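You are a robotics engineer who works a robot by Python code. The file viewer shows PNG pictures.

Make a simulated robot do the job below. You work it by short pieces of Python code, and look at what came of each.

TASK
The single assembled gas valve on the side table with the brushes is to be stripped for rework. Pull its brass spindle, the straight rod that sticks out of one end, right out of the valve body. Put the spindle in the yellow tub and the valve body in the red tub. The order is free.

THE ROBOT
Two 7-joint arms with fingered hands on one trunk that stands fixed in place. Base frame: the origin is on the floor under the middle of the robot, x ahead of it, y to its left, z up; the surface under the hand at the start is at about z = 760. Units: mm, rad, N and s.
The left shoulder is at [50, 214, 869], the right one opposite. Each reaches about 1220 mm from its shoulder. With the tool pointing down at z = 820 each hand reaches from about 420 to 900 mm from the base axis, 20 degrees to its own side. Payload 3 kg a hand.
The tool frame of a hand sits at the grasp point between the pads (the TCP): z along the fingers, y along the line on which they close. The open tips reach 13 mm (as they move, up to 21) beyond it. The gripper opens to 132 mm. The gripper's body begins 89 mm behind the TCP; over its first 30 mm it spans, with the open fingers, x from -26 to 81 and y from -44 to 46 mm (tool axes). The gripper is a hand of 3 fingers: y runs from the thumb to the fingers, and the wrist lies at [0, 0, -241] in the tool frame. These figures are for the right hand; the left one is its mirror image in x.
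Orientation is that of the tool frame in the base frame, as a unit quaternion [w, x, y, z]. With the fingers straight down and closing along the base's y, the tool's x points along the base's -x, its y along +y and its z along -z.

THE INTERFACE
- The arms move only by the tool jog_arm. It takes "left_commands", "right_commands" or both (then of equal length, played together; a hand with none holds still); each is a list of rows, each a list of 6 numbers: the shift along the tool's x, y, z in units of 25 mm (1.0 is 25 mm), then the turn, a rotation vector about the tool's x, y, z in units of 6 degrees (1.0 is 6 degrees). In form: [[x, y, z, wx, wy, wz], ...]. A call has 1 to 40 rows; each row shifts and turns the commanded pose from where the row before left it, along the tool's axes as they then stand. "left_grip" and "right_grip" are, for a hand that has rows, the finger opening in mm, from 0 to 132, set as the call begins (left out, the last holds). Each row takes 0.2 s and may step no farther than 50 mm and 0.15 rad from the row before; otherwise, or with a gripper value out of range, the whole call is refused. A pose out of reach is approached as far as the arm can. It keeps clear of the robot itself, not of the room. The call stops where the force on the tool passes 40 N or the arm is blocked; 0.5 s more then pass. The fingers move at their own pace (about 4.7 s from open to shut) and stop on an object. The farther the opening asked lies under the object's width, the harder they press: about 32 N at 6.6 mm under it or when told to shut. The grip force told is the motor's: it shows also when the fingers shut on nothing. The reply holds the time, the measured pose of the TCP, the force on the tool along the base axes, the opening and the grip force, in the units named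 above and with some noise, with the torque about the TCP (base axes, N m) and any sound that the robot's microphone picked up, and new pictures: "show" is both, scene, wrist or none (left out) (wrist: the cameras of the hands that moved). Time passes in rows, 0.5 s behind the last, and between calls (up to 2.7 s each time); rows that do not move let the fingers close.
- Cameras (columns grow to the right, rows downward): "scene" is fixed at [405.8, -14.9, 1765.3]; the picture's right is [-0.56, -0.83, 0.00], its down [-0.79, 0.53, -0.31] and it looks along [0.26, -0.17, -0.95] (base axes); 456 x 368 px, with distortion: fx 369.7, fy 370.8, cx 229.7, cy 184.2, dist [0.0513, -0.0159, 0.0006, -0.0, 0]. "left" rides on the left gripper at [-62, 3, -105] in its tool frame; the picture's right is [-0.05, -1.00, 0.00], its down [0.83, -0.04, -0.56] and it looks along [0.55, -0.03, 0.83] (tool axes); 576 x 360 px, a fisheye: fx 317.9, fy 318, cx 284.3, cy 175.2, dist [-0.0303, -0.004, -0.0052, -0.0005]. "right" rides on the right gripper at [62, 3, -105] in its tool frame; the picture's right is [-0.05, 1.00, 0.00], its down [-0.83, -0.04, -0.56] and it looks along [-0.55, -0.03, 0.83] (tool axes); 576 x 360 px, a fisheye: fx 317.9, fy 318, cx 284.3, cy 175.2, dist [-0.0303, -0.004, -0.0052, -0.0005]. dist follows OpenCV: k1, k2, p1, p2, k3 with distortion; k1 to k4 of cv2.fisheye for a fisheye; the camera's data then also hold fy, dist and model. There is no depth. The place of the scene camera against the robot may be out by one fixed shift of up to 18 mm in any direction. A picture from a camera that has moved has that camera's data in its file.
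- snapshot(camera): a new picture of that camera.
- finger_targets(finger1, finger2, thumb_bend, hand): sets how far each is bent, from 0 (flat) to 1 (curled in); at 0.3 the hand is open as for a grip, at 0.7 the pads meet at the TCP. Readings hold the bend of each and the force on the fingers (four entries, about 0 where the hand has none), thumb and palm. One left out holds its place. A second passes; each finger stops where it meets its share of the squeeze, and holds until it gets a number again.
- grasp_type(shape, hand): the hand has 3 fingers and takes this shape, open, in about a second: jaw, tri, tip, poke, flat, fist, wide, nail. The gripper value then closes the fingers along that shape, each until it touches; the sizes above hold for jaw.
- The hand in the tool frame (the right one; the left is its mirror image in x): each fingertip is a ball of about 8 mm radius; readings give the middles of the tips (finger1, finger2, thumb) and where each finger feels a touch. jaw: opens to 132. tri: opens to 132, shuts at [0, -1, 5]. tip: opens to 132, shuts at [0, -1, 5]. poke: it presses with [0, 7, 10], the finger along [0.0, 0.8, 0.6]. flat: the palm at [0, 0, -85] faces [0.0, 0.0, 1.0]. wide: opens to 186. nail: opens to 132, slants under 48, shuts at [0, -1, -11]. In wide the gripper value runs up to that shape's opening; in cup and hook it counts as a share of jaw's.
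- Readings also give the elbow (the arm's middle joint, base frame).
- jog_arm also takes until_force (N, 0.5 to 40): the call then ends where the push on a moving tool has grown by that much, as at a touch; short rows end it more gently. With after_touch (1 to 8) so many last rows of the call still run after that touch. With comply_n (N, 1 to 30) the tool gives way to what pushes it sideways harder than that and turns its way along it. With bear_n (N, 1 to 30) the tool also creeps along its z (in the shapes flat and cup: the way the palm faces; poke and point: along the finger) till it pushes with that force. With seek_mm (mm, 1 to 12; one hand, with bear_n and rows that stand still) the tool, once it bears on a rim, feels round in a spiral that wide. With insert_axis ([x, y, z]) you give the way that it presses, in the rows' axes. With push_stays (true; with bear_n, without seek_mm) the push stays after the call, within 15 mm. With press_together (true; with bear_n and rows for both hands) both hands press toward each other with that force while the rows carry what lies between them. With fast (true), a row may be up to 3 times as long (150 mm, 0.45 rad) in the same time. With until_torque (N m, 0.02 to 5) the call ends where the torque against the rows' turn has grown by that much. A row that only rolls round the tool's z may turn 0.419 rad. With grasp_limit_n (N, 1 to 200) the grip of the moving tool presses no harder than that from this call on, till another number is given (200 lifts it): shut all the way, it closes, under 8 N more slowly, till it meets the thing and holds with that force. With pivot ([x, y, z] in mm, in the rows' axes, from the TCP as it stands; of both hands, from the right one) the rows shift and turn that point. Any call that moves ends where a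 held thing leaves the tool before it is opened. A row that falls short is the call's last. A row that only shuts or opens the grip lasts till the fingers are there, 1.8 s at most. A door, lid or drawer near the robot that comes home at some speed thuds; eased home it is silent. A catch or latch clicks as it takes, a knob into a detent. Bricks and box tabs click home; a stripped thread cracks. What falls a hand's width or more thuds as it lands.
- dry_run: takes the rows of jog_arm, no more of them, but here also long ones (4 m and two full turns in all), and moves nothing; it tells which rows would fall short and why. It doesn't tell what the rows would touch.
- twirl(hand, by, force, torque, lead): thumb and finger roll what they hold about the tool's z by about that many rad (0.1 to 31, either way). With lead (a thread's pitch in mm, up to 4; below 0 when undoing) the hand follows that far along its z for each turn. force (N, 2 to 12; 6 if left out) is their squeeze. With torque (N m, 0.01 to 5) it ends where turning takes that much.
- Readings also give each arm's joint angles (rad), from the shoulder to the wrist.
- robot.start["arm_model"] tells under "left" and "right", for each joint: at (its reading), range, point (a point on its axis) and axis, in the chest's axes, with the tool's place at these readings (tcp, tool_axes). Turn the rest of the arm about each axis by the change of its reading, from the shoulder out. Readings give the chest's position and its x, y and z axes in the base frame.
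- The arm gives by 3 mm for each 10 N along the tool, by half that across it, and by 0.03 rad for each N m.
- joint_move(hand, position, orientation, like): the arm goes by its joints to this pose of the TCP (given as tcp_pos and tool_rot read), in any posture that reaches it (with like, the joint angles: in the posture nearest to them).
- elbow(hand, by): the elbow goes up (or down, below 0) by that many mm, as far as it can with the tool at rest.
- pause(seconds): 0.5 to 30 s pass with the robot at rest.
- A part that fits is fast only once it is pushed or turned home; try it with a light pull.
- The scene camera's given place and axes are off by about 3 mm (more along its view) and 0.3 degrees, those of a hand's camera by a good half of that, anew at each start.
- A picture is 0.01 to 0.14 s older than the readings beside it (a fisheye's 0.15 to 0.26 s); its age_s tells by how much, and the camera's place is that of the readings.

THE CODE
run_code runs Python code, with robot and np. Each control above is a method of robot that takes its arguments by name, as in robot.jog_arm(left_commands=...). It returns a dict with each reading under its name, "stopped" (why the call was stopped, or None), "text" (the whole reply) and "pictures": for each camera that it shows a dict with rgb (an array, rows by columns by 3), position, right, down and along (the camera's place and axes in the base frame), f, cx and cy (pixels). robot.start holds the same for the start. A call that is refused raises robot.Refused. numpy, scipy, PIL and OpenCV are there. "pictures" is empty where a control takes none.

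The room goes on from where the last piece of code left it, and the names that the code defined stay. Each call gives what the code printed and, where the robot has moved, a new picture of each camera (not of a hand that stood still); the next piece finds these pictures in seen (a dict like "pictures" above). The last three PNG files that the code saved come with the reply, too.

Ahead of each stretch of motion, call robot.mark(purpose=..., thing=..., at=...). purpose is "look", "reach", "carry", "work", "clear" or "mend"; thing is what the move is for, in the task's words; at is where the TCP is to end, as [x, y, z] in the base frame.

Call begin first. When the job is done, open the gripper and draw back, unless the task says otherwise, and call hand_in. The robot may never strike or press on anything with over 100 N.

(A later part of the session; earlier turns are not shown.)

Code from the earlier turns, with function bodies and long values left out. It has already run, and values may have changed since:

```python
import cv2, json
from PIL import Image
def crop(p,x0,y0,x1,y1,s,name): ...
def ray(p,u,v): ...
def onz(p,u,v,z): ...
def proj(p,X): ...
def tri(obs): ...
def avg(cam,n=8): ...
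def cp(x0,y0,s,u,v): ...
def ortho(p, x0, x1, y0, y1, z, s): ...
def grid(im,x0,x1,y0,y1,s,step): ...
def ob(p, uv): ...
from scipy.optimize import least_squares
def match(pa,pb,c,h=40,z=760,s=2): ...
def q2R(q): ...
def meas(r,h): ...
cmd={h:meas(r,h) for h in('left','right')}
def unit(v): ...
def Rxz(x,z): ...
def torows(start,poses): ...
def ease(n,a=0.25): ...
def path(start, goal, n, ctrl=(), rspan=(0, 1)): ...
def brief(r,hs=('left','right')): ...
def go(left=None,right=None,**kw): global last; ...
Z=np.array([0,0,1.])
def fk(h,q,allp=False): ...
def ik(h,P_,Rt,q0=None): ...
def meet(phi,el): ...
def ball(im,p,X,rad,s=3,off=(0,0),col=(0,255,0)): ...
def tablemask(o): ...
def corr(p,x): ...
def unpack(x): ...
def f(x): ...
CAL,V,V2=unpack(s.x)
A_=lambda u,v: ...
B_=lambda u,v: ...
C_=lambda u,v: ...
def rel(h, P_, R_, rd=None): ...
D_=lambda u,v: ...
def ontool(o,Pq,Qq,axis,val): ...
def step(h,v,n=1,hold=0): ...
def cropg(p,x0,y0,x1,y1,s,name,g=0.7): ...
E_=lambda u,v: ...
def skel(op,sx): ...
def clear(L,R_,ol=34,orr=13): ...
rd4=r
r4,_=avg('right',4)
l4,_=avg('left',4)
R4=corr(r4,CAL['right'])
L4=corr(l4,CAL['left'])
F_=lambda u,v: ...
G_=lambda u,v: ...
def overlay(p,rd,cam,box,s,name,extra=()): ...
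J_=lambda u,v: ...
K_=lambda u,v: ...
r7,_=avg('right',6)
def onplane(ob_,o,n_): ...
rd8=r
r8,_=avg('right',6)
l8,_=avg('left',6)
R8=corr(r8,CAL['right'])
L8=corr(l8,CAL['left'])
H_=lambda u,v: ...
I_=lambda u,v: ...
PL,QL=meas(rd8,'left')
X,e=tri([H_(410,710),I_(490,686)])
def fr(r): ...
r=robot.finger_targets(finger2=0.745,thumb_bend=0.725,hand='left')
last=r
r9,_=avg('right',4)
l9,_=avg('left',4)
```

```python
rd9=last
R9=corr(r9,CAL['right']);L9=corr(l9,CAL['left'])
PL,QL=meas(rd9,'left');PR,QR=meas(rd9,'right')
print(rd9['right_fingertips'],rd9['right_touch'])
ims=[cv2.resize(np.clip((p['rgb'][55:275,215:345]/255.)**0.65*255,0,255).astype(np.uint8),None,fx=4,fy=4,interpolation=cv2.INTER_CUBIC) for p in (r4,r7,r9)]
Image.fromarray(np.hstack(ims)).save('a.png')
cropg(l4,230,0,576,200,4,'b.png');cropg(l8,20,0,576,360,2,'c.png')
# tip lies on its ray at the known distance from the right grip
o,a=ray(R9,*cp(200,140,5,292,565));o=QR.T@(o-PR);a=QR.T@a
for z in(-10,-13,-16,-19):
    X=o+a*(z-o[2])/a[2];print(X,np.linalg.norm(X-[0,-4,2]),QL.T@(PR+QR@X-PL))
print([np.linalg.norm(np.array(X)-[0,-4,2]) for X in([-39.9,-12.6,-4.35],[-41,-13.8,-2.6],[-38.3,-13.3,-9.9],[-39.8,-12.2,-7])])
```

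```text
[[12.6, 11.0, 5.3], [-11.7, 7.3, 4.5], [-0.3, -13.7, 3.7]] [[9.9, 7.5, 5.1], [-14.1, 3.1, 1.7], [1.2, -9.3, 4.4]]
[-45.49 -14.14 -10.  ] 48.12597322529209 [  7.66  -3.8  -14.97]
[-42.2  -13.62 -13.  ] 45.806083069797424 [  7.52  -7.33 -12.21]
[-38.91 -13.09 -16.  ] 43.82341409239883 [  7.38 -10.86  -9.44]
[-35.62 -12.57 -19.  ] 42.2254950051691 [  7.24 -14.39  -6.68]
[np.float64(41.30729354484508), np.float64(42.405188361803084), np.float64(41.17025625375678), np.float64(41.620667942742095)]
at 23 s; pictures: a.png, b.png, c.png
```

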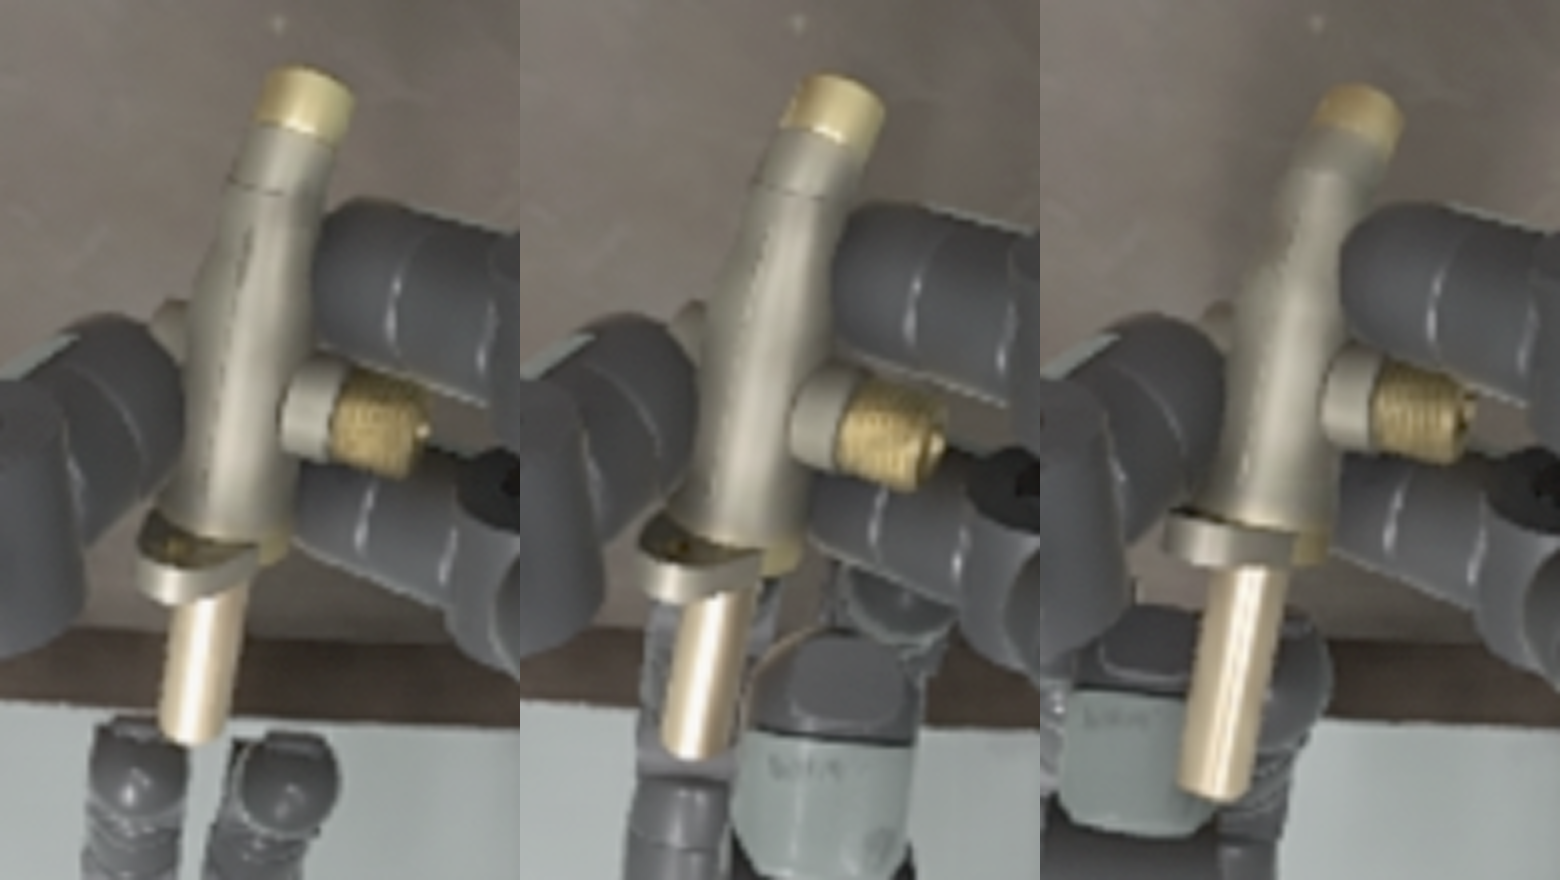

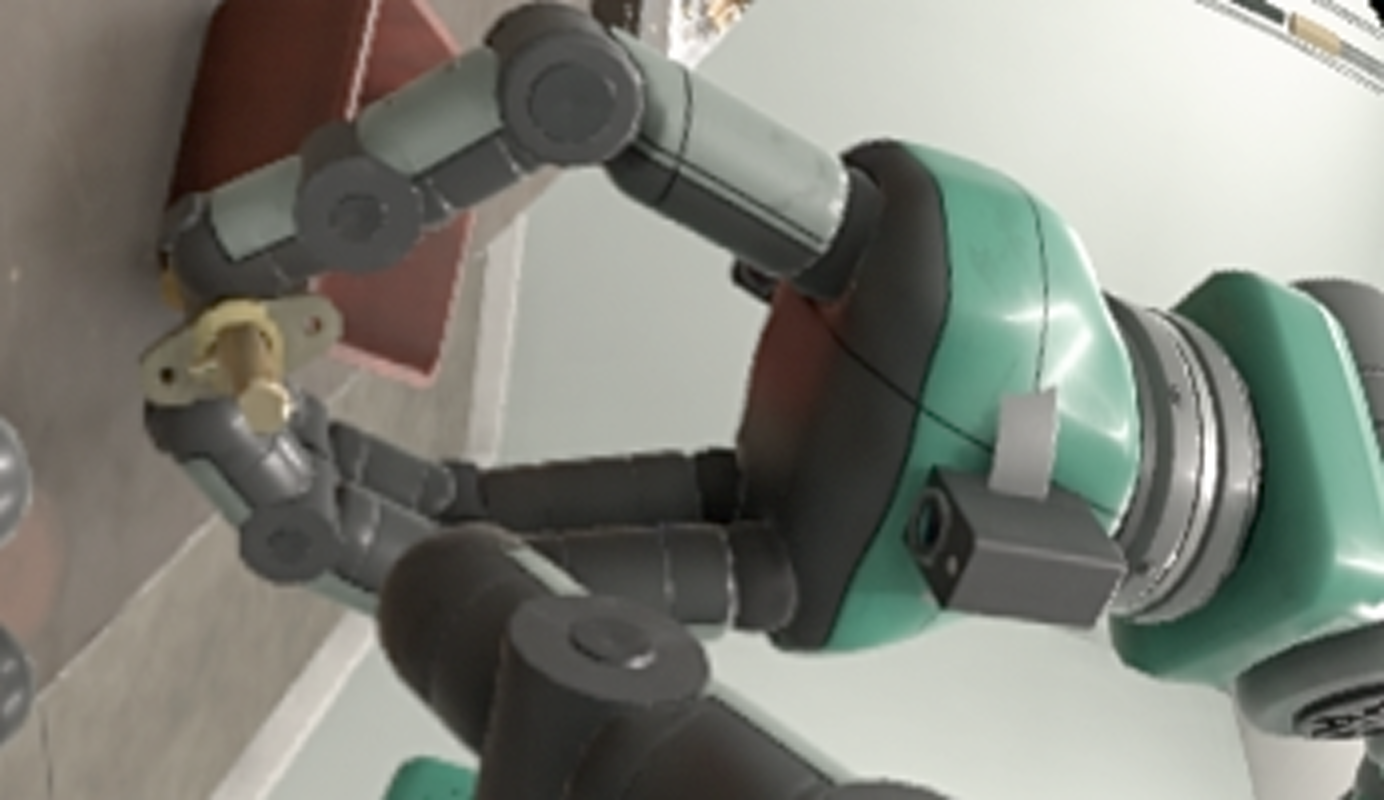

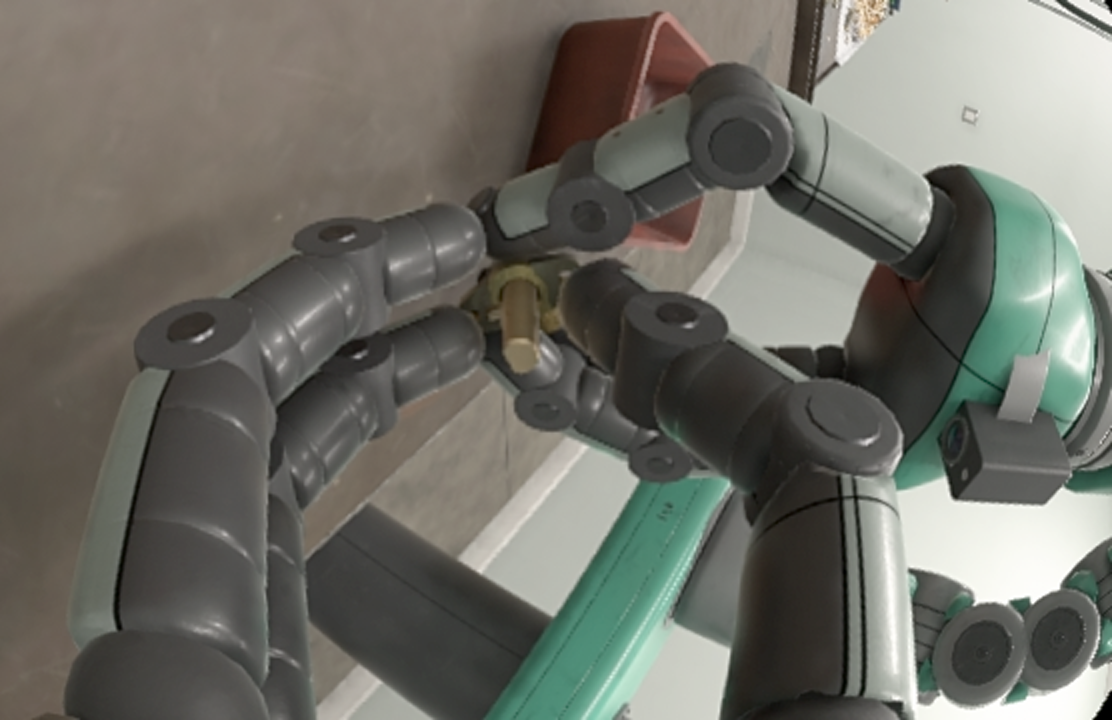

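```python
P4,Q4=meas(rd4,'right')
def joint(ur,ul):
    def f(x):
        return np.r_[proj(R4,P4+Q4@np.array([x[3]+x[0],x[1],x[2]]))[0]-ur,proj(L4,P4+Q4@np.array([x[3]-x[0],x[1],x[2]]))[0]-ul]
    return f
def solvej(ur,ul,xc):
    f=joint(np.array(ur),np.array(ul));s=least_squares(lambda x:f(np.r_[x,xc]),[10,0,-20]);return s.x,np.abs(s.fun).max()
print('thumb dip',solvej((204,160),cp(230,0,4,357,213),0),'pip',solvej((119,207),cp(230,0,4,570,100),0))
print('f2 dip',solvej((348,176),cp(230,0,4,286,543),-11.7))
print('f1 pip',ontool((R4,433,163),P4,Q4,0,22),'thumb base',ontool((L4,*cp(230,0,4,840,235)),P4,Q4,0,0),'f2 base',ontool((L4,*cp(230,0,4,770,575)),P4,Q4,0,-12))
def hand(yf,yt,sx,yf_in=None):
    L=[]
    for x,y in((-11.7,yf),(11.7,yf if yf_in is None else yf_in)):
        k=y-8;P=[(x,y,4.5),(x,25+.75*k,-11),(x,41+.4*k,-41),(x,31,-88)]
        L+=[(P[0],P[1],7.5,9),(P[1],P[1],10.5,10.5),(P[1],P[2],9,10),(P[2],P[3],11.5,11)]
    k=yt-14;P=[(0,-yt,3.5),(0,-26-.75*k,-14),(0,-46-.4*k,-41),(0,-27,-85)]
    L+=[(P[0],P[1],8.7,10),(P[1],P[1],11.5,11.5),(P[1],P[2],10,11),(P[2],P[3],13,12)]
    L+=[((0,-18,-112),(0,18,-112),29,29),((0,0,-150),(0,0,-240),36,55),((62*sx,3,-110),(70*sx,3,-125),20,20)]
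    u=np.linspace(0,1,7)
    return np.array([np.array(a)+(np.array(b)-a)*t for a,b,r1_,r2_ in L for t in u]),np.array([r1_+(r2_-r1_)*t for a,b,r1_,r2_ in L for t in u])
HR,rR=hand(7.5,14.3,1,11)
def valve(pitch,roll=20):
    a=np.radians(pitch);dd=unit([-np.cos(a),-0.22,-np.sin(a)]);e0=unit(np.array([0,0,-1.])+dd*dd[2]);p0=np.cross(e0,dd)*np.sign(np.cross(e0,dd)[1])
    b=np.radians(roll);return np.array([0,-4,2])+18*dd,dd,p0*np.cos(b)+e0*np.sin(b),e0*np.cos(b)-p0*np.sin(b)
for pit in(-5,3,10,18,28):
    C,dd,pp,ee=valve(pit);row=[]
    for psi in(0,20,40,60,75,90):
        a=np.radians(psi);yl=-ee*np.cos(a)-pp*np.sin(a);zl=-pp*np.cos(a)+ee*np.sin(a);Q=np.stack([-dd,yl,zl],1)
        T=C+10.5*dd-4*zl;cs=[]
        for HL,rL in(hand(9,10,-1,13+8*np.cos(a)),hand(23,24,-1)):
            D=np.linalg.norm((T+HL@Q.T)[:,None]-HR[None],axis=2)-rL[:,None]-rR[None]
            cs.append((round(D[:56].min()),round(D[56:].min())))
        row.append(cs)
    print(pit,row)
```

```text
thumb dip (array([  7.88, -27.52, -15.99]), np.float64(2.228698177512399)) pip (array([  9.47, -48.01, -42.53]), np.float64(1.176659218345094))
f2 dip (array([ 6.87, 22.21, -9.84]), np.float64(3.675596288984991))
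f1 pip [ 22.    34.71 -46.08] thumb base [  0.   -31.06 -90.96] f2 base [-12.    27.58 -92.63]
-5 [[(6, 7), (7, 7)], [(10, 6), (12, 6)], [(6, 3), (9, 5)], [(2, 3), (6, 3)], [(0, 3), (4, 5)], [(-1, 3), (3, 5)]]
3 [[(5, -1), (6, -1)], [(9, 0), (11, -1)], [(6, 1), (9, 4)], [(2, 2), (6, 1)], [(0, 3), (4, 3)], [(-1, 3), (3, 4)]]
10 [[(4, -8), (6, -9)], [(8, -6), (10, -7)], [(6, 0), (8, 0)], [(2, 0), (6, 0)], [(0, 3), (4, 2)], [(-2, 3), (2, 3)]]
18 [[(4, -15), (5, -17)], [(8, -12), (10, -14)], [(6, -2), (8, -4)], [(2, -1), (6, -2)], [(0, 1), (4, 0)], [(-2, 3), (1, 2)]]
28 [[(3, -20), (5, -20)], [(8, -20), (9, -22)], [(6, -6), (8, -10)], [(2, -3), (6, -5)], [(-1, 0), (3, -1)], [(-3, 4), (0, 0)]]
at 23 s; pictures: none, as the robot has not moved
```

```python
def offs(h,vs):
    p,R=cmd[h];return [(p+R@np.array(v,float),R) for v in vs]
robot.mark(purpose='mend',thing='gas valve',at=[float(a) for a in PL+QL@np.array([7,-2,0])])
r=go(left=offs('left',[(-8,4,-2),(-8.5,4,-2),(-8.5,3,-2),(-8.5,2,-2),(-8.5,1,-2),(-8.5,0,-2),(-8.5,-1,-2),(-7,-2,-2),(-1,-2,-1),(5,-2,0),(8.5,-2,0)]),left_grip=38);fr(r);rd10=r
print(QL.T@(meas(r,'left')[0]-PL))
r10,_=avg('right',4);l10,_=avg('left',4)
cropg(r10,200,140,350,320,6,'a.png');cropg(l10,210,60,390,210,6,'b.png')
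```

```text
t 25.8 None bend [0.58, 0.59, 0.58] F [0.1, 0.0, 0.1, 0.0, 0.0, 0.0] motor 0.1 open 39.4
  tips [[-11.5, 26.1, 5.2], [12.2, 26.7, 4.7], [-0.7, -28.4, 4.2]] touch None
  on left [-0.22 -0.17 -0.1 ] on right [-0.49  0.45 -0.47] R in L [ 1.73  1.93 32.98] RF [14.8, 6.5, 0.1, 0.0, 22.6, 0.0]
[ 9.58 -3.57 -1.55]
at 26 s; pictures: scene, left, a.png, b.png
```

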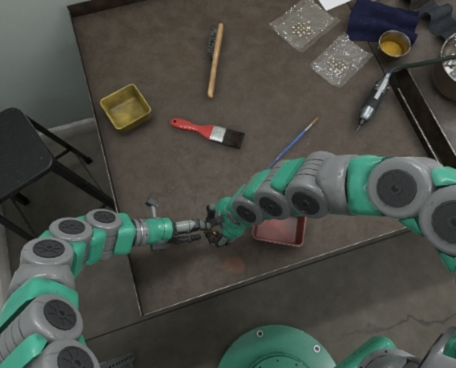

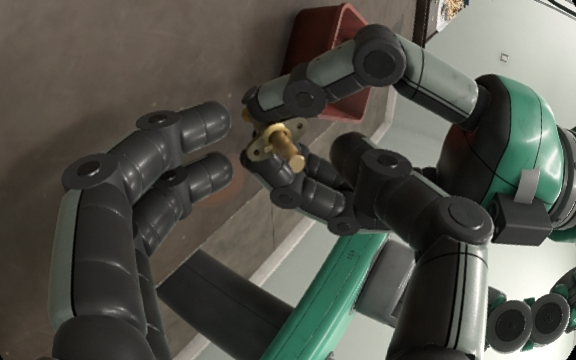

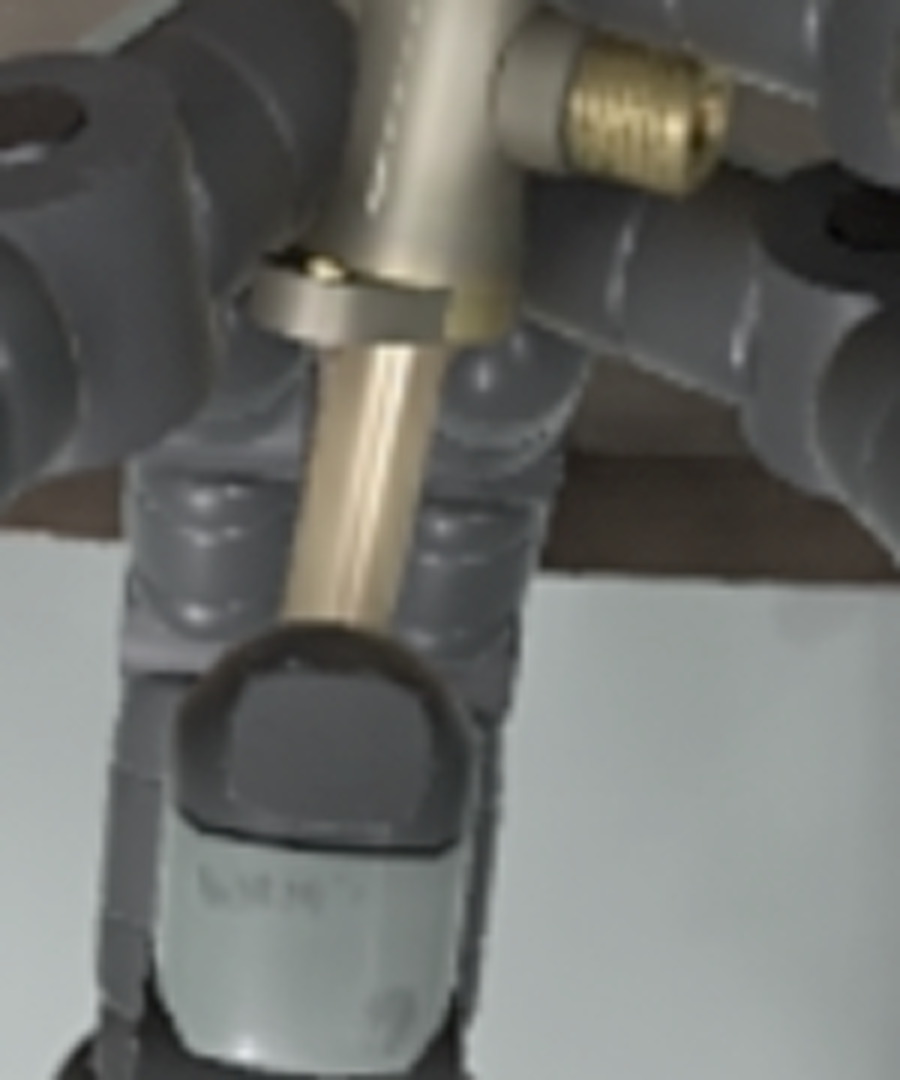

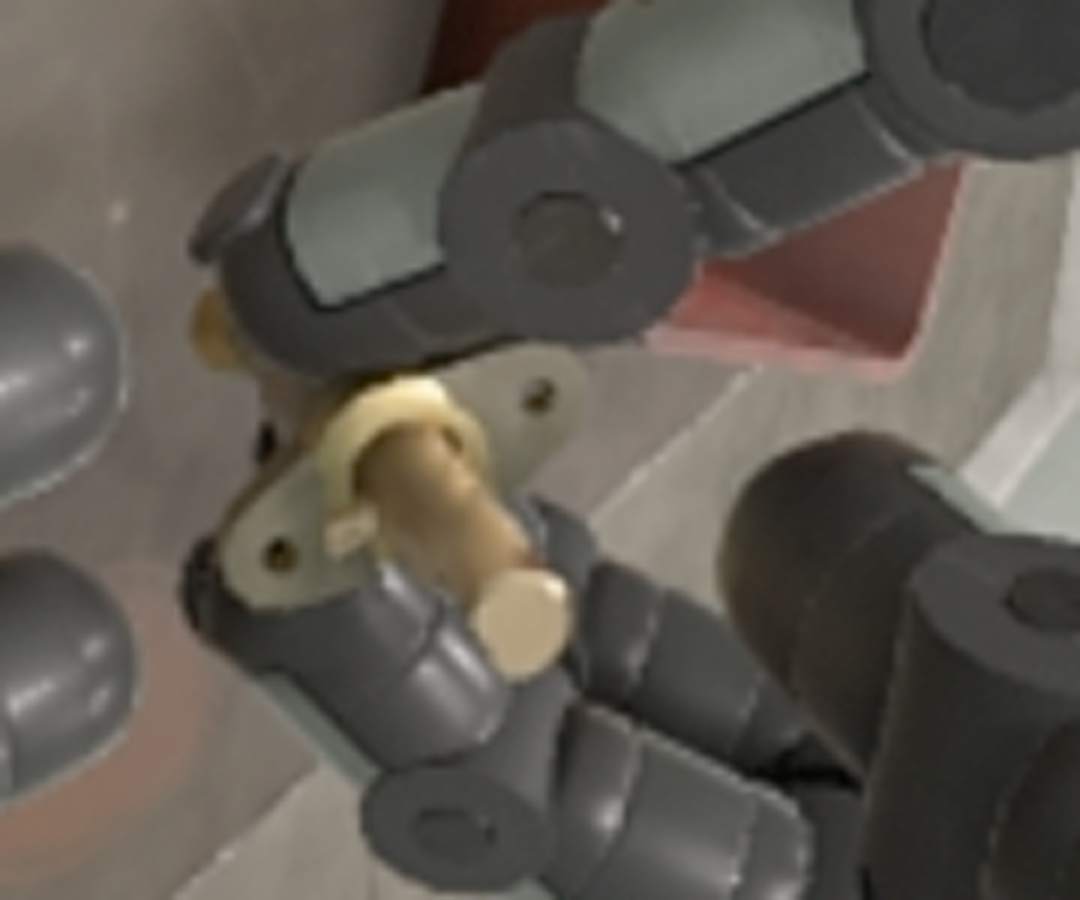

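```python
print(rd10['text'])
R10=corr(r10,CAL['right']);L10=corr(l10,CAL['left'])
H_=lambda u,v:(R10,*cp(200,140,6,u,v));I_=lambda u,v:(L10,*cp(210,60,6,u,v))
PL,QL=meas(rd10,'left');PR,QR=meas(rd10,'right')
for n,o in dict(th=[H_(322,770),I_(872,592)],hole=[H_(322,300),I_(540,395)]).items():
    X,e=tri(o);print(n,e,'L',QL.T@(X-PL),'R',QR.T@(X-PR))
o,a=ray(*H_(338,610));_,b=ray(*H_(381,360));n_=unit(np.cross(a,b))
X=onplane(I_(410,473),o,n_);X2=onplane(I_(517,625),o,n_)
print(QL.T@(X-PL),QL.T@(X2-PL),QL.T@unit(X-X2),QR.T@unit(X-X2),np.linalg.norm(X-X2))
print('pivot in L',QL.T@(PR+QR@np.array([0,-4,3])-PL),'axis',QL.T@QR[:,1])
```

```text
t: 25.8
left_tcp_pos: [579.9, -62.0, 861.0]
left_tool_rot: [-0.092, 0.179, 0.867, -0.456]
left_contact_force: [0.2, -0.1, 0.2]
left_moment: [0.0, 0.01, 0.03]
left_opening: 39.4
left_finger_force: 0.1
left_shape: tip
left_bend: [0.58, 0.59, 0.58]
left_finger forces: [0.1, 0.0, 0.1, 0.0, 0.0, 0.0]
left_fingertips: [[-11.5, 26.1, 5.2], [12.2, 26.7, 4.7], [-0.7, -28.4, 4.2]]
left_joint angles: [-0.344, 0.304, 0.293, 0.328, 0.499, 0.456, 0.873]
left_elbow: [509.9, 224.3, 1202.4]
right_tcp_pos: [568.1, -85.3, 840.7]
right_tool_rot: [0.188, -0.614, 0.76, 0.101]
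right_contact_force: [0.7, 0.4, -0.1]
right_moment: [0.07, -0.01, 0.02]
right_opening: 12.1
right_finger_force: 22.0
right_shape: jaw
right_bend: [0.69, 0.71, 0.65]
right_finger forces: [14.8, 6.5, 0.1, 0.0, 22.6, 0.0]
right_fingertips: [[11.5, 10.7, 4.1], [-11.7, 7.3, 4.5], [0.4, -15.4, 2.9]]
right_touch: [[9.3, 6.5, 5.5], [-14.3, 3.6, 3.1], [0.5, -9.7, 4.1]]
right_joint angles: [-0.213, 0.143, 0.41, 0.51, -0.651, 0.173, -2.597]
right_elbow: [382.9, -311.2, 1273.8]
left joints allow a turn about the tool's z of: [4.014, -2.094]
chest position: [-0.0, -0.5, 953.2]
chest axes: [[1.0, 0.0, 0.0], [0.0, 1.0, 0.0], [0.0, 0.0, 1.0]]
th [1.9, 1.9] L [ -3.81 -27.79  -0.89] R [-26.71 -10.6  -35.14]
hole [1.8, 1.8] L [-6.49 -7.85 20.21] R [ -9.15 -10.07 -11.88]
[-3.96  0.81  8.16] [ -5.14  -5.54 -12.23] [0.05 0.3  0.95] [0.86 0.22 0.46] 21.38851128326193
pivot in L [-2.17  5.04 32.75] axis [ 0.98 -0.04  0.19]
at 26 s; pictures: none, as the robot has not moved
```

```python
p,R=cmd['left'];v=np.array([0,38,-2.5])
robot.mark(purpose='mend',thing='gas valve',at=[float(a) for a in PL+QL@v])
r=go(left=[(p+R@v*(i+1)/8,R) for i in range(8)],until_force=9);fr(r);rd11=r
print(QL.T@(meas(r,'left')[0]-PL),r['right_fingertips'],r['right_touch'])
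r11,_=avg('right',4);l11,_=avg('left',4)
cropg(r11,200,50,350,290,5,'a.png');cropg(l11,230,60,410,210,6,'b.png')
```

```text
t 27.9 None bend [0.58, 0.58, 0.6] F [0.0, 0.0, 0.1, 0.0, 0.1, 0.0] motor 0.1 open 37.1
  tips [[-11.5, 26.1, 5.2], [12.2, 26.7, 4.7], [0.2, -23.6, 3.1]] touch None
  on left [-0.28 -0.26 -0.33] on right [-0.33 -0.39  1.27] R in L [  2.12 -36.42  33.93] RF [0.1, 0.1, 0.0, 0.0, 0.1, 0.0]
Traceback (most recent call last):
  File "code38", line 5, in <module>
    print(QL.T@(meas(r,'left')[0]-PL),r['right_fingertips'],r['right_touch'])
                                                            ~^^^^^^^^^^^^^^^
KeyError: 'right_touch'
at 28 s; pictures: scene, right, left
```

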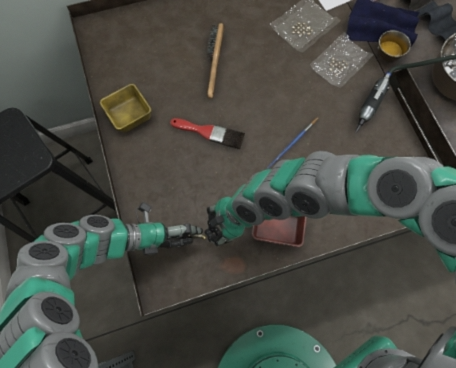

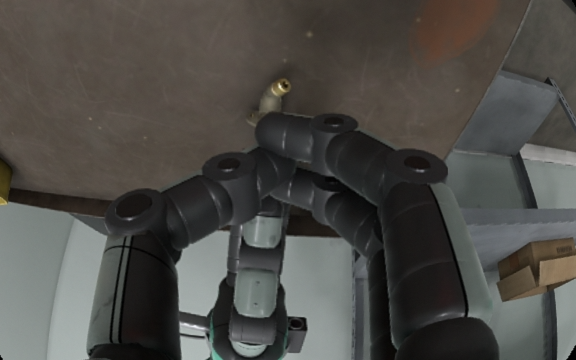

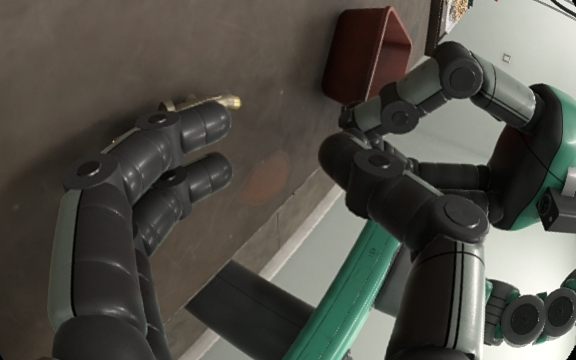

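```python
print(last['text'])
r=robot.pause(seconds=1.0);last=r;rd11=r;print(r['text'][-300:])
r11,_=avg('right',4);l11,_=avg('left',4);s11,_=avg('scene',4)
cropg(r11,180,20,380,180,5,'a.png');cropg(l11,60,40,320,220,4,'b.png');cropg(s11,150,180,280,290,8,'c.png')
```

```text
t: 27.9
left_tcp_pos: [589.4, -41.5, 830.2]
left_tool_rot: [-0.094, 0.179, 0.867, -0.455]
left_contact_force: [0.3, 0.0, 0.4]
left_moment: [0.02, 0.02, -0.02]
left_opening: 37.1
left_finger_force: 0.1
left_shape: tip
left_bend: [0.58, 0.58, 0.6]
left_finger forces: [0.0, 0.0, 0.1, 0.0, 0.1, 0.0]
left_fingertips: [[-11.5, 26.1, 5.2], [12.2, 26.7, 4.7], [0.2, -23.6, 3.1]]
left_joint angles: [-0.332, 0.328, 0.307, 0.314, 0.489, 0.464, 0.826]
left_elbow: [519.9, 233.8, 1176.0]
right_tcp_pos: [568.2, -85.3, 840.9]
right_tool_rot: [0.187, -0.614, 0.761, 0.099]
right_contact_force: [-0.2, -1.3, -0.4]
right_moment: [0.04, 0.01, -0.01]
right_opening: 8.4
right_finger_force: 31.8
right_shape: jaw
right_bend: [0.75, 0.74, 0.69]
right_finger forces: [0.1, 0.1, 0.0, 0.0, 0.1, 0.0]
right_fingertips: [[12.0, -1.0, -2.0], [-11.8, 1.8, 1.6], [-0.6, -2.2, -1.4]]
right_joint angles: [-0.213, 0.143, 0.408, 0.51, -0.649, 0.173, -2.595]
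right_elbow: [386.0, -310.4, 1272.1]
left joints allow a turn about the tool's z of: [3.84, -2.269]
chest position: [-0.0, -0.5, 953.2]
chest axes: [[1.0, 0.0, 0.0], [0.0, 1.0, 0.0], [0.0, 0.0, 1.0]]
.0, 0.0, 0.1, 0.1]
right_fingertips: [[12.0, 0.9, 3.2], [-12.2, 0.0, 2.7], [0.5, -2.5, 1.8]]
right_joint angles: [-0.213, 0.143, 0.41, 0.51, -0.651, 0.173, -2.597]
right_elbow: [386.4, -309.2, 1273.4]
chest position: [-0.0, -0.5, 953.2]
chest axes: [[1.0, 0.0, 0.0], [0.0, 1.0, 0.0], [0.0, 0.0, 1.0]]
at 29 s; pictures: scene, right, a.png, b.png, c.png
```

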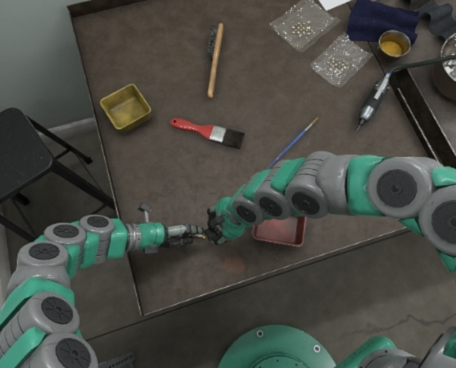

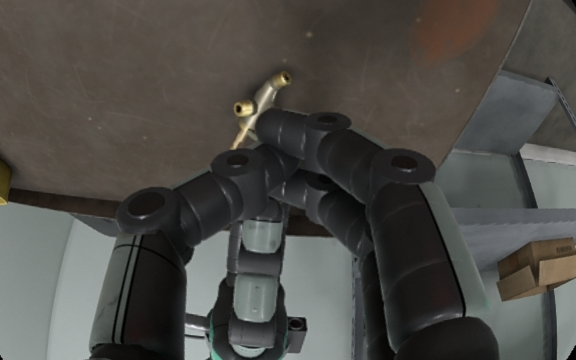

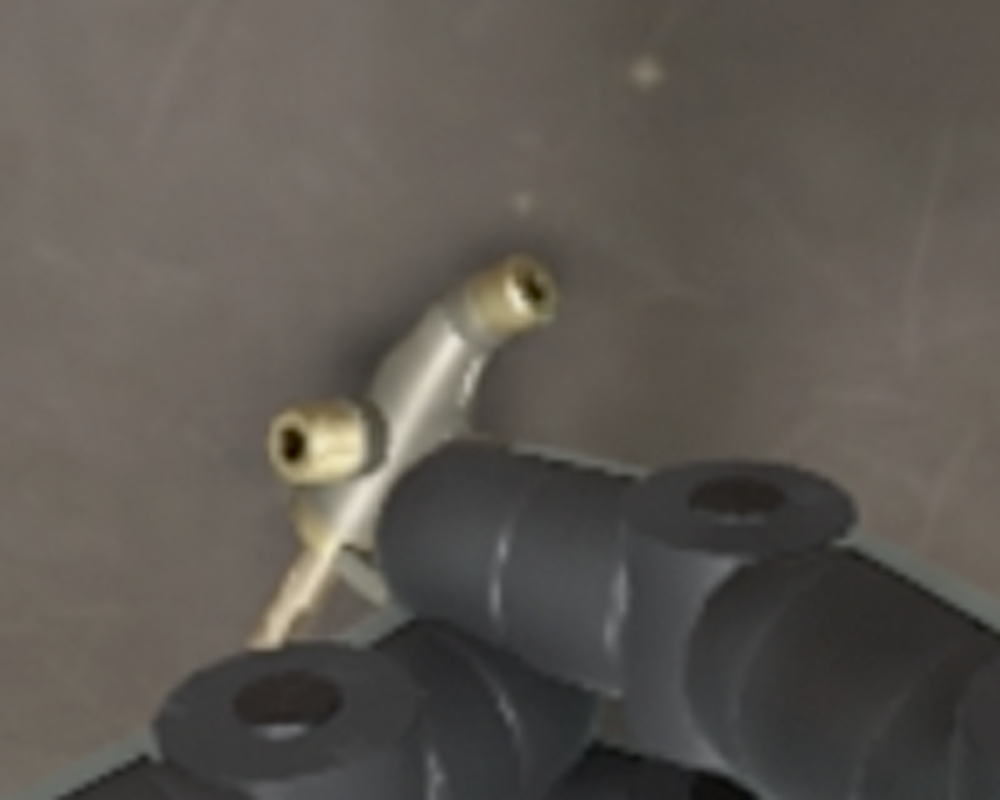

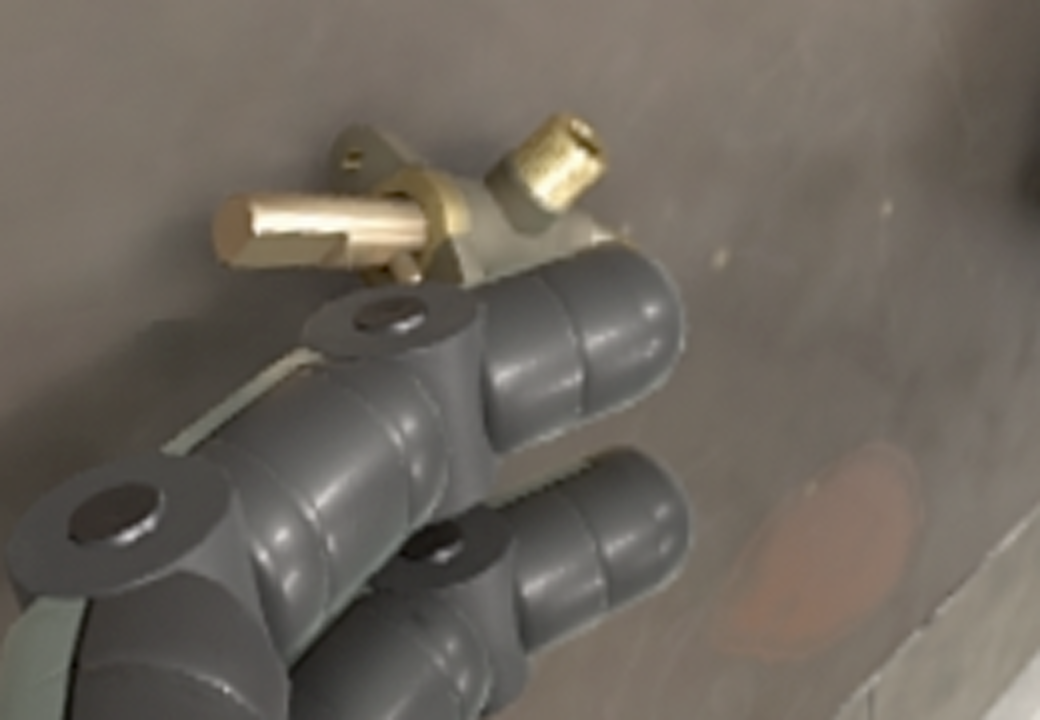

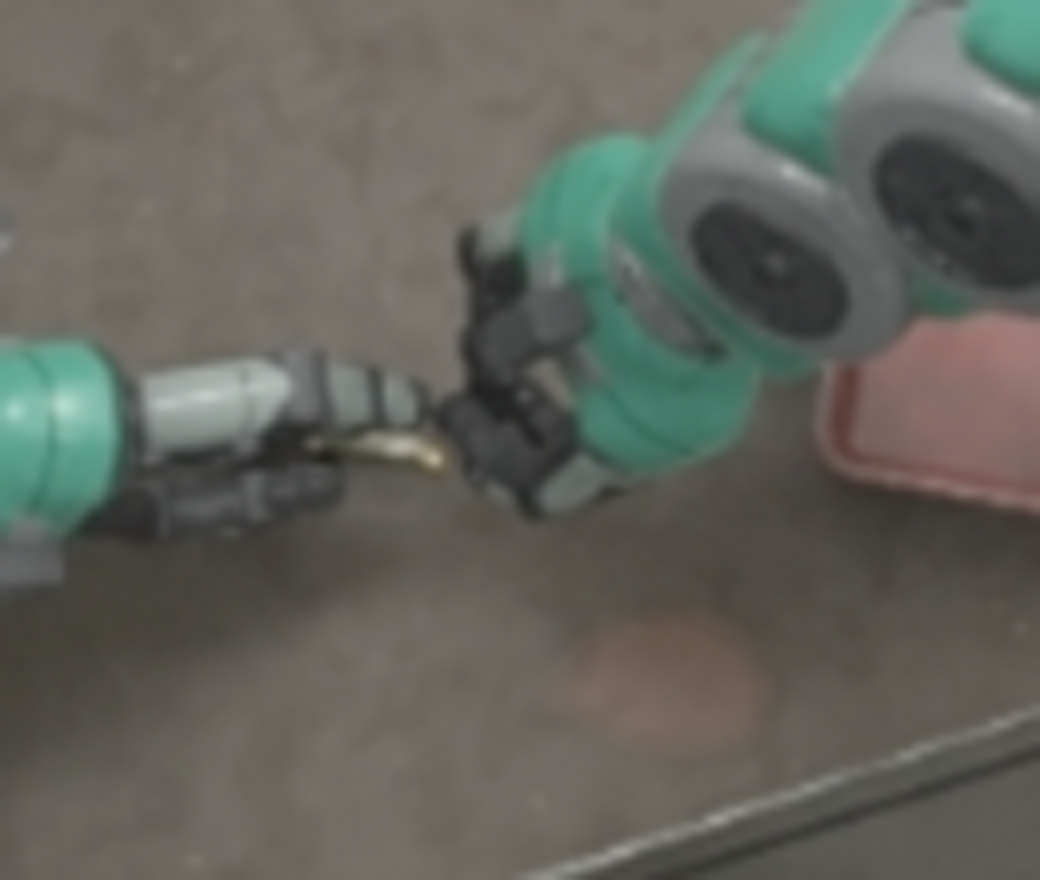

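```python
R11=corr(r11,CAL['right']);L11=corr(l11,CAL['left'])
S11=dict(s11);S11['position']=s11['position']+np.array([-13,-7,0]);S11=corr(S11,CAL['scene'])
a_=lambda u,v:(R11,*cp(180,20,5,u,v));b_=lambda u,v:(L11,*cp(60,40,4,u,v));c_=lambda u,v:(S11,*cp(150,180,8,u,v))
for n,o in dict(speck=[a_(522,203),b_(720,258)],speck2=[a_(646,72),b_(886,207)],port=[a_(293,443),b_(586,138)],portstep=[a_(355,438),b_(533,182)],collar=[a_(328,540),b_(405,224)],nozzle=[a_(531,288),c_(432,460)]).items():
    X,e=tri(o);print(n,X,e)
o,a=ray(*a_(265,640));_,b=ray(*a_(322,555));_,c=ray(*a_(425,385))
for bb in(b,c):
    n_=unit(np.cross(a,bb));X=onplane(b_(405,224),o,n_);X2=onplane(b_(233,230),o,n_);print(X,X2,unit(X2-X),np.linalg.norm(X2-X))
for z in(764,766,768,770): print(z,onz(*b_(233,230),z),onz(*b_(405,224),z),onz(*b_(352,158),z-4))
box2=(540,660,-100,20)
Image.fromarray(np.hstack([grid(ortho(p,*box2,768,4),*box2,4,10) for p in (R11,L11,S11)])).save('c.png')
cropg(l11,100,55,230,130,10,'b.png')
```

```text
speck [571.63 -76.88 773.26] [3.2, 3.2]
speck2 [ 557.53 -101.06  782.8 ] [2.5, 2.5]
port [606.98 -56.86 782.09] [1.0, 1.0]
portstep [602.72 -51.08 776.38] [0.2, 0.2]
collar [611.9  -34.14 777.65] [1.0, 1.0]
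nozzle [576.98 -63.75 768.87] [0.4, 0.4]
[605.85 -37.28 769.35] [616.55 -22.02 761.16] [ 0.53  0.75 -0.4 ] 20.35512202617463
[600.94 -40.77 761.41] [613.1  -24.04 754.2 ] [ 0.56  0.76 -0.33] 21.904023885421676
764 [617.95 -21.2  764.  ] [602.54 -39.63 764.  ] [612.35 -39.42 760.  ]
766 [618.94 -20.61 766.  ] [603.78 -38.76 766.  ] [613.4  -38.57 762.  ]
768 [619.93 -20.03 768.  ] [605.02 -37.88 768.  ] [614.44 -37.72 764.  ]
770 [620.92 -19.45 770.  ] [606.26 -37.   770.  ] [615.49 -36.87 766.  ]
at 29 s; pictures: c.png, b.png
```

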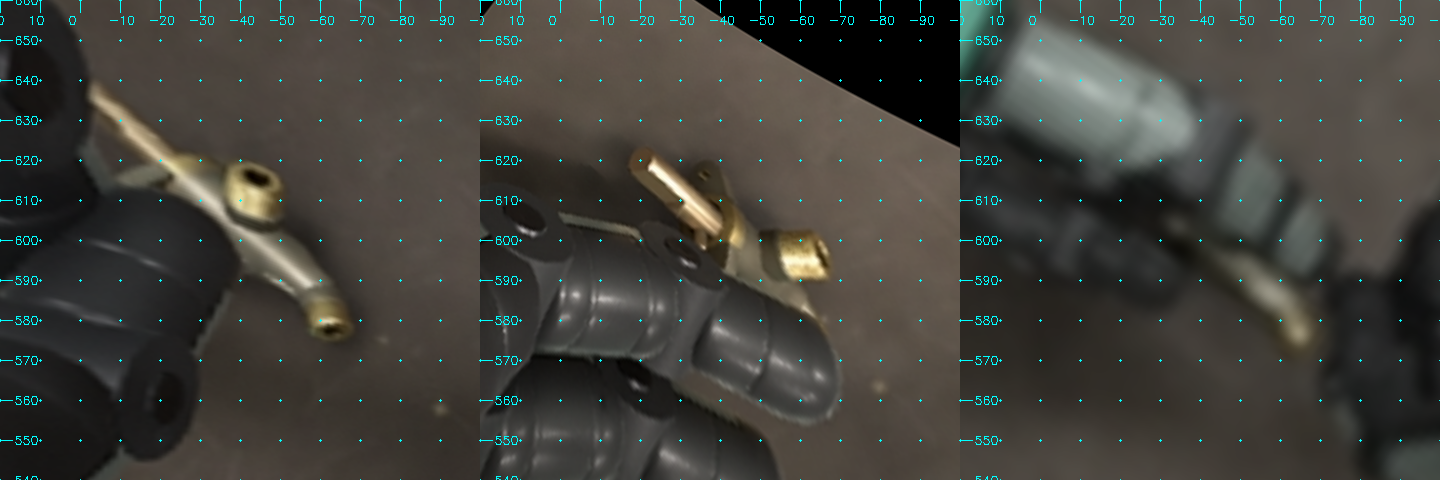

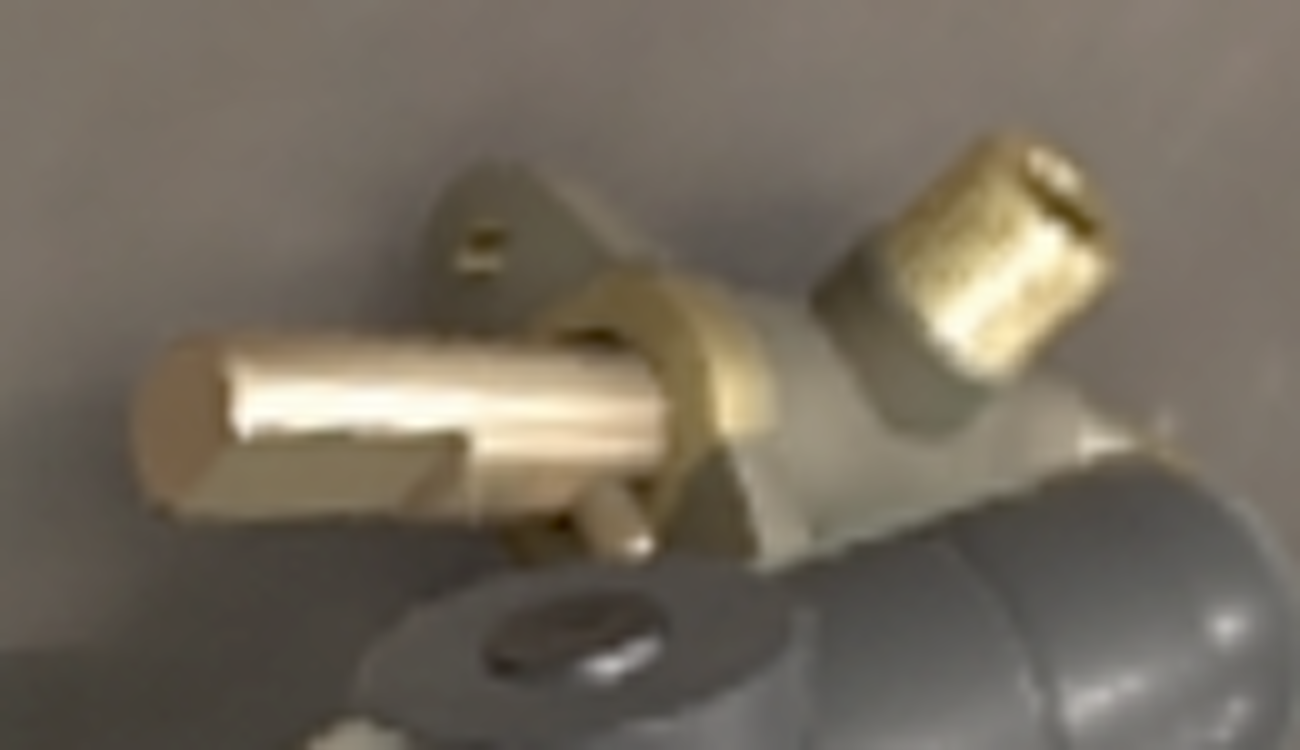

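```python
def azv(a): a=np.radians(a);return np.array([np.cos(a),np.sin(a),0])
dT=azv(51);Pg=np.array([606.5,-36.5,0])-26.5*dT;Pg[2]=773;Rg=Rxz(-dT,-Z)
dM=azv(15);nM=azv(105)
def lateral(tilt): t=np.radians(tilt);return Rxz(-dM,-nM*np.sin(t)-Z*np.cos(t))
Rl=lateral(57);Rm=lateral(-42);Pm=np.array([590,-80,808.])
Pw=np.array([590,50,880.])
qR=np.array(last['right_joint angles']);qL=np.array(last['left_joint angles'])
print(ik('right',Pg,Rg,qR),ik('right',Pm,Rm,qR),ik('left',Pw,Rl,qL),ik('left',Pm+37*dM,Rl,qL),ik('left',Pm+80*dM,Rl,qL),sep='\n')
pl=path(cmd['left'],(Pw,Rl),10,ctrl=[cmd['left'][0]-50*cmd['left'][1][:,2]]);pl+=[pl[-1]]*2
pr=[cmd['right']]*2+path(cmd['right'],(Pg+55*Z,Rg),10)
def clr(L,R_,hl=hand(27,28,-1),hr=hand(31,32,1)):
    return (np.linalg.norm((L[0]+hl[0]@L[1].T)[:,None]-(R_[0]+hr[0]@R_[1].T)[None],axis=2)-hl[1][:,None]-hr[1][None]).min()
def low(L,hl=hand(27,28,-1)): return ((L[0]+hl[0]@L[1].T)[:,2]-hl[1]).min()
print([round(clr(a,b)) for a,b in zip(pl,pr)],clr(pl[-1],(Pg,Rg)),[round(low(a)) for a in pl])
print(robot.dry_run(left_commands=torows(cmd['left'],pl),right_commands=torows(cmd['right'],pr))['text'])
```

```text
(array([-0.58,  0.3 ,  0.27,  0.34, -0.45,  0.29, -2.02]), np.float64(0.0017219922757506546))
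(array([-0.29,  0.32,  0.4 ,  0.3 ,  0.18,  0.42, -2.25]), np.float64(0.003288315307099012))
(array([-0.08,  0.27,  0.46,  0.43,  0.5 ,  0.27,  0.85]), np.float64(0.0019392492592071142))
(array([-0.44,  0.33,  0.51,  0.36,  0.7 ,  0.27,  0.81]), np.float64(0.0017922886797288368))
(array([-0.41,  0.35,  0.44,  0.32,  0.76,  0.31,  0.91]), np.float64(0.0009860149615776026))
[23, 29, 41, 52, 61, 64, 65, 64, 60, 51, 45, 43] 44.43612584474975 [797, 801, 809, 816, 822, 828, 834, 839, 842, 843, 843, 843]
every row is in reach
left fingertips at the last pose, as now bent (base frame): [[600.0, 63.0, 853.0], [576.0, 57.0, 853.0], [596.0, 32.0, 900.0]]
right fingertips at the last pose, as now bent (base frame): [[582.0, -67.0, 825.0], [597.0, -48.0, 825.0], [591.0, -59.0, 827.0]]
at 29 s; pictures: scene
```

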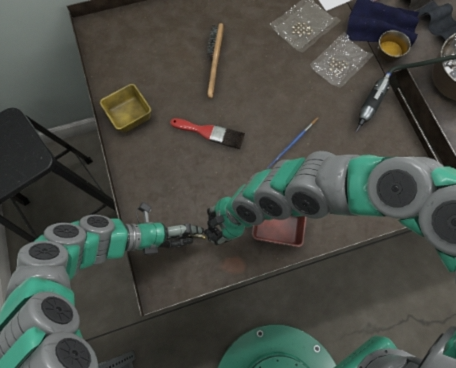

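```python
robot.mark(purpose='mend',thing='valve body',at=[float(a) for a in Pg])
r=go(pl,pr,right_grip=44);brief(r);rd12=r
r12,_=avg('right',6);l12,_=avg('left',6)
cropg(r12,210,30,360,200,6,'a.png')
u_=proj(corr(l12,CAL['left']),[598,-45,768])[0];print(u_)
x0,y0=int(u_[0]-55),max(0,int(u_[1]-45));cropg(l12,x0,y0,x0+110,y0+90,10,'b.png');print(x0,y0)
```

```text
t 32.8 stopped stopped in row 12 (left hand): the arm was blocked (forearm on something outside); the commanded pose is now the measured one []
  left tcp_pos [585.0, 35.3, 877.0]
  left tool_rot [0.059, -0.112, 0.873, -0.472]
  left contact_force [-0.1, 1.4, -0.4]
  left moment [0.0, 0.01, 0.0]
  left opening 38.8
  left finger_force 0.0
  left bend [0.58, 0.58, 0.58]
  left finger forces [0.0, 0.0, 0.1, 0.0, 0.1, 0.0]
  left fingertips [[-11.5, 26.1, 5.2], [12.2, 26.7, 4.7], [0.4, -28.3, 4.2]]
  left joint angles [-0.04, 0.197, 0.449, 0.51, 0.461, 0.201, 0.937]
  right tcp_pos [584.7, -60.0, 828.7]
  right tool_rot [0.025, -0.456, 0.89, 0.015]
  right contact_force [0.5, 1.1, -0.6]
  right moment [0.01, -0.02, 0.02]
  right opening 44.1
  right finger_force 0.0
  right bend [0.56, 0.56, 0.57]
  right finger forces [0.0, 0.1, 0.0, 0.0, 0.0, 0.1]
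  right fingertips [[11.8, 29.7, 5.6], [-12.1, 30.1, 4.8], [-0.2, -30.8, 3.5]]
  right joint angles [-0.384, 0.197, 0.164, 0.433, -0.326, 0.262, -2.093]
  + left joints allow a turn about the tool's z of [4.363, -2.443]
  + right joints allow a turn about the tool's z of [5.76, -1.047]
  + the left forearm leant on something, up to 53 N 
  + hardest press of base, trunk or arm so far 51 N
  + stops so far 1
  + stopped in row 12 (left hand) the arm was blocked (forearm on something outside); the commanded pose is now the measured one
[218.29  74.9 ]
163 29
at 33 s; hardest press of base, trunk or arm so far: 51 N; pictures: scene, right, left, a.png, b.png
```

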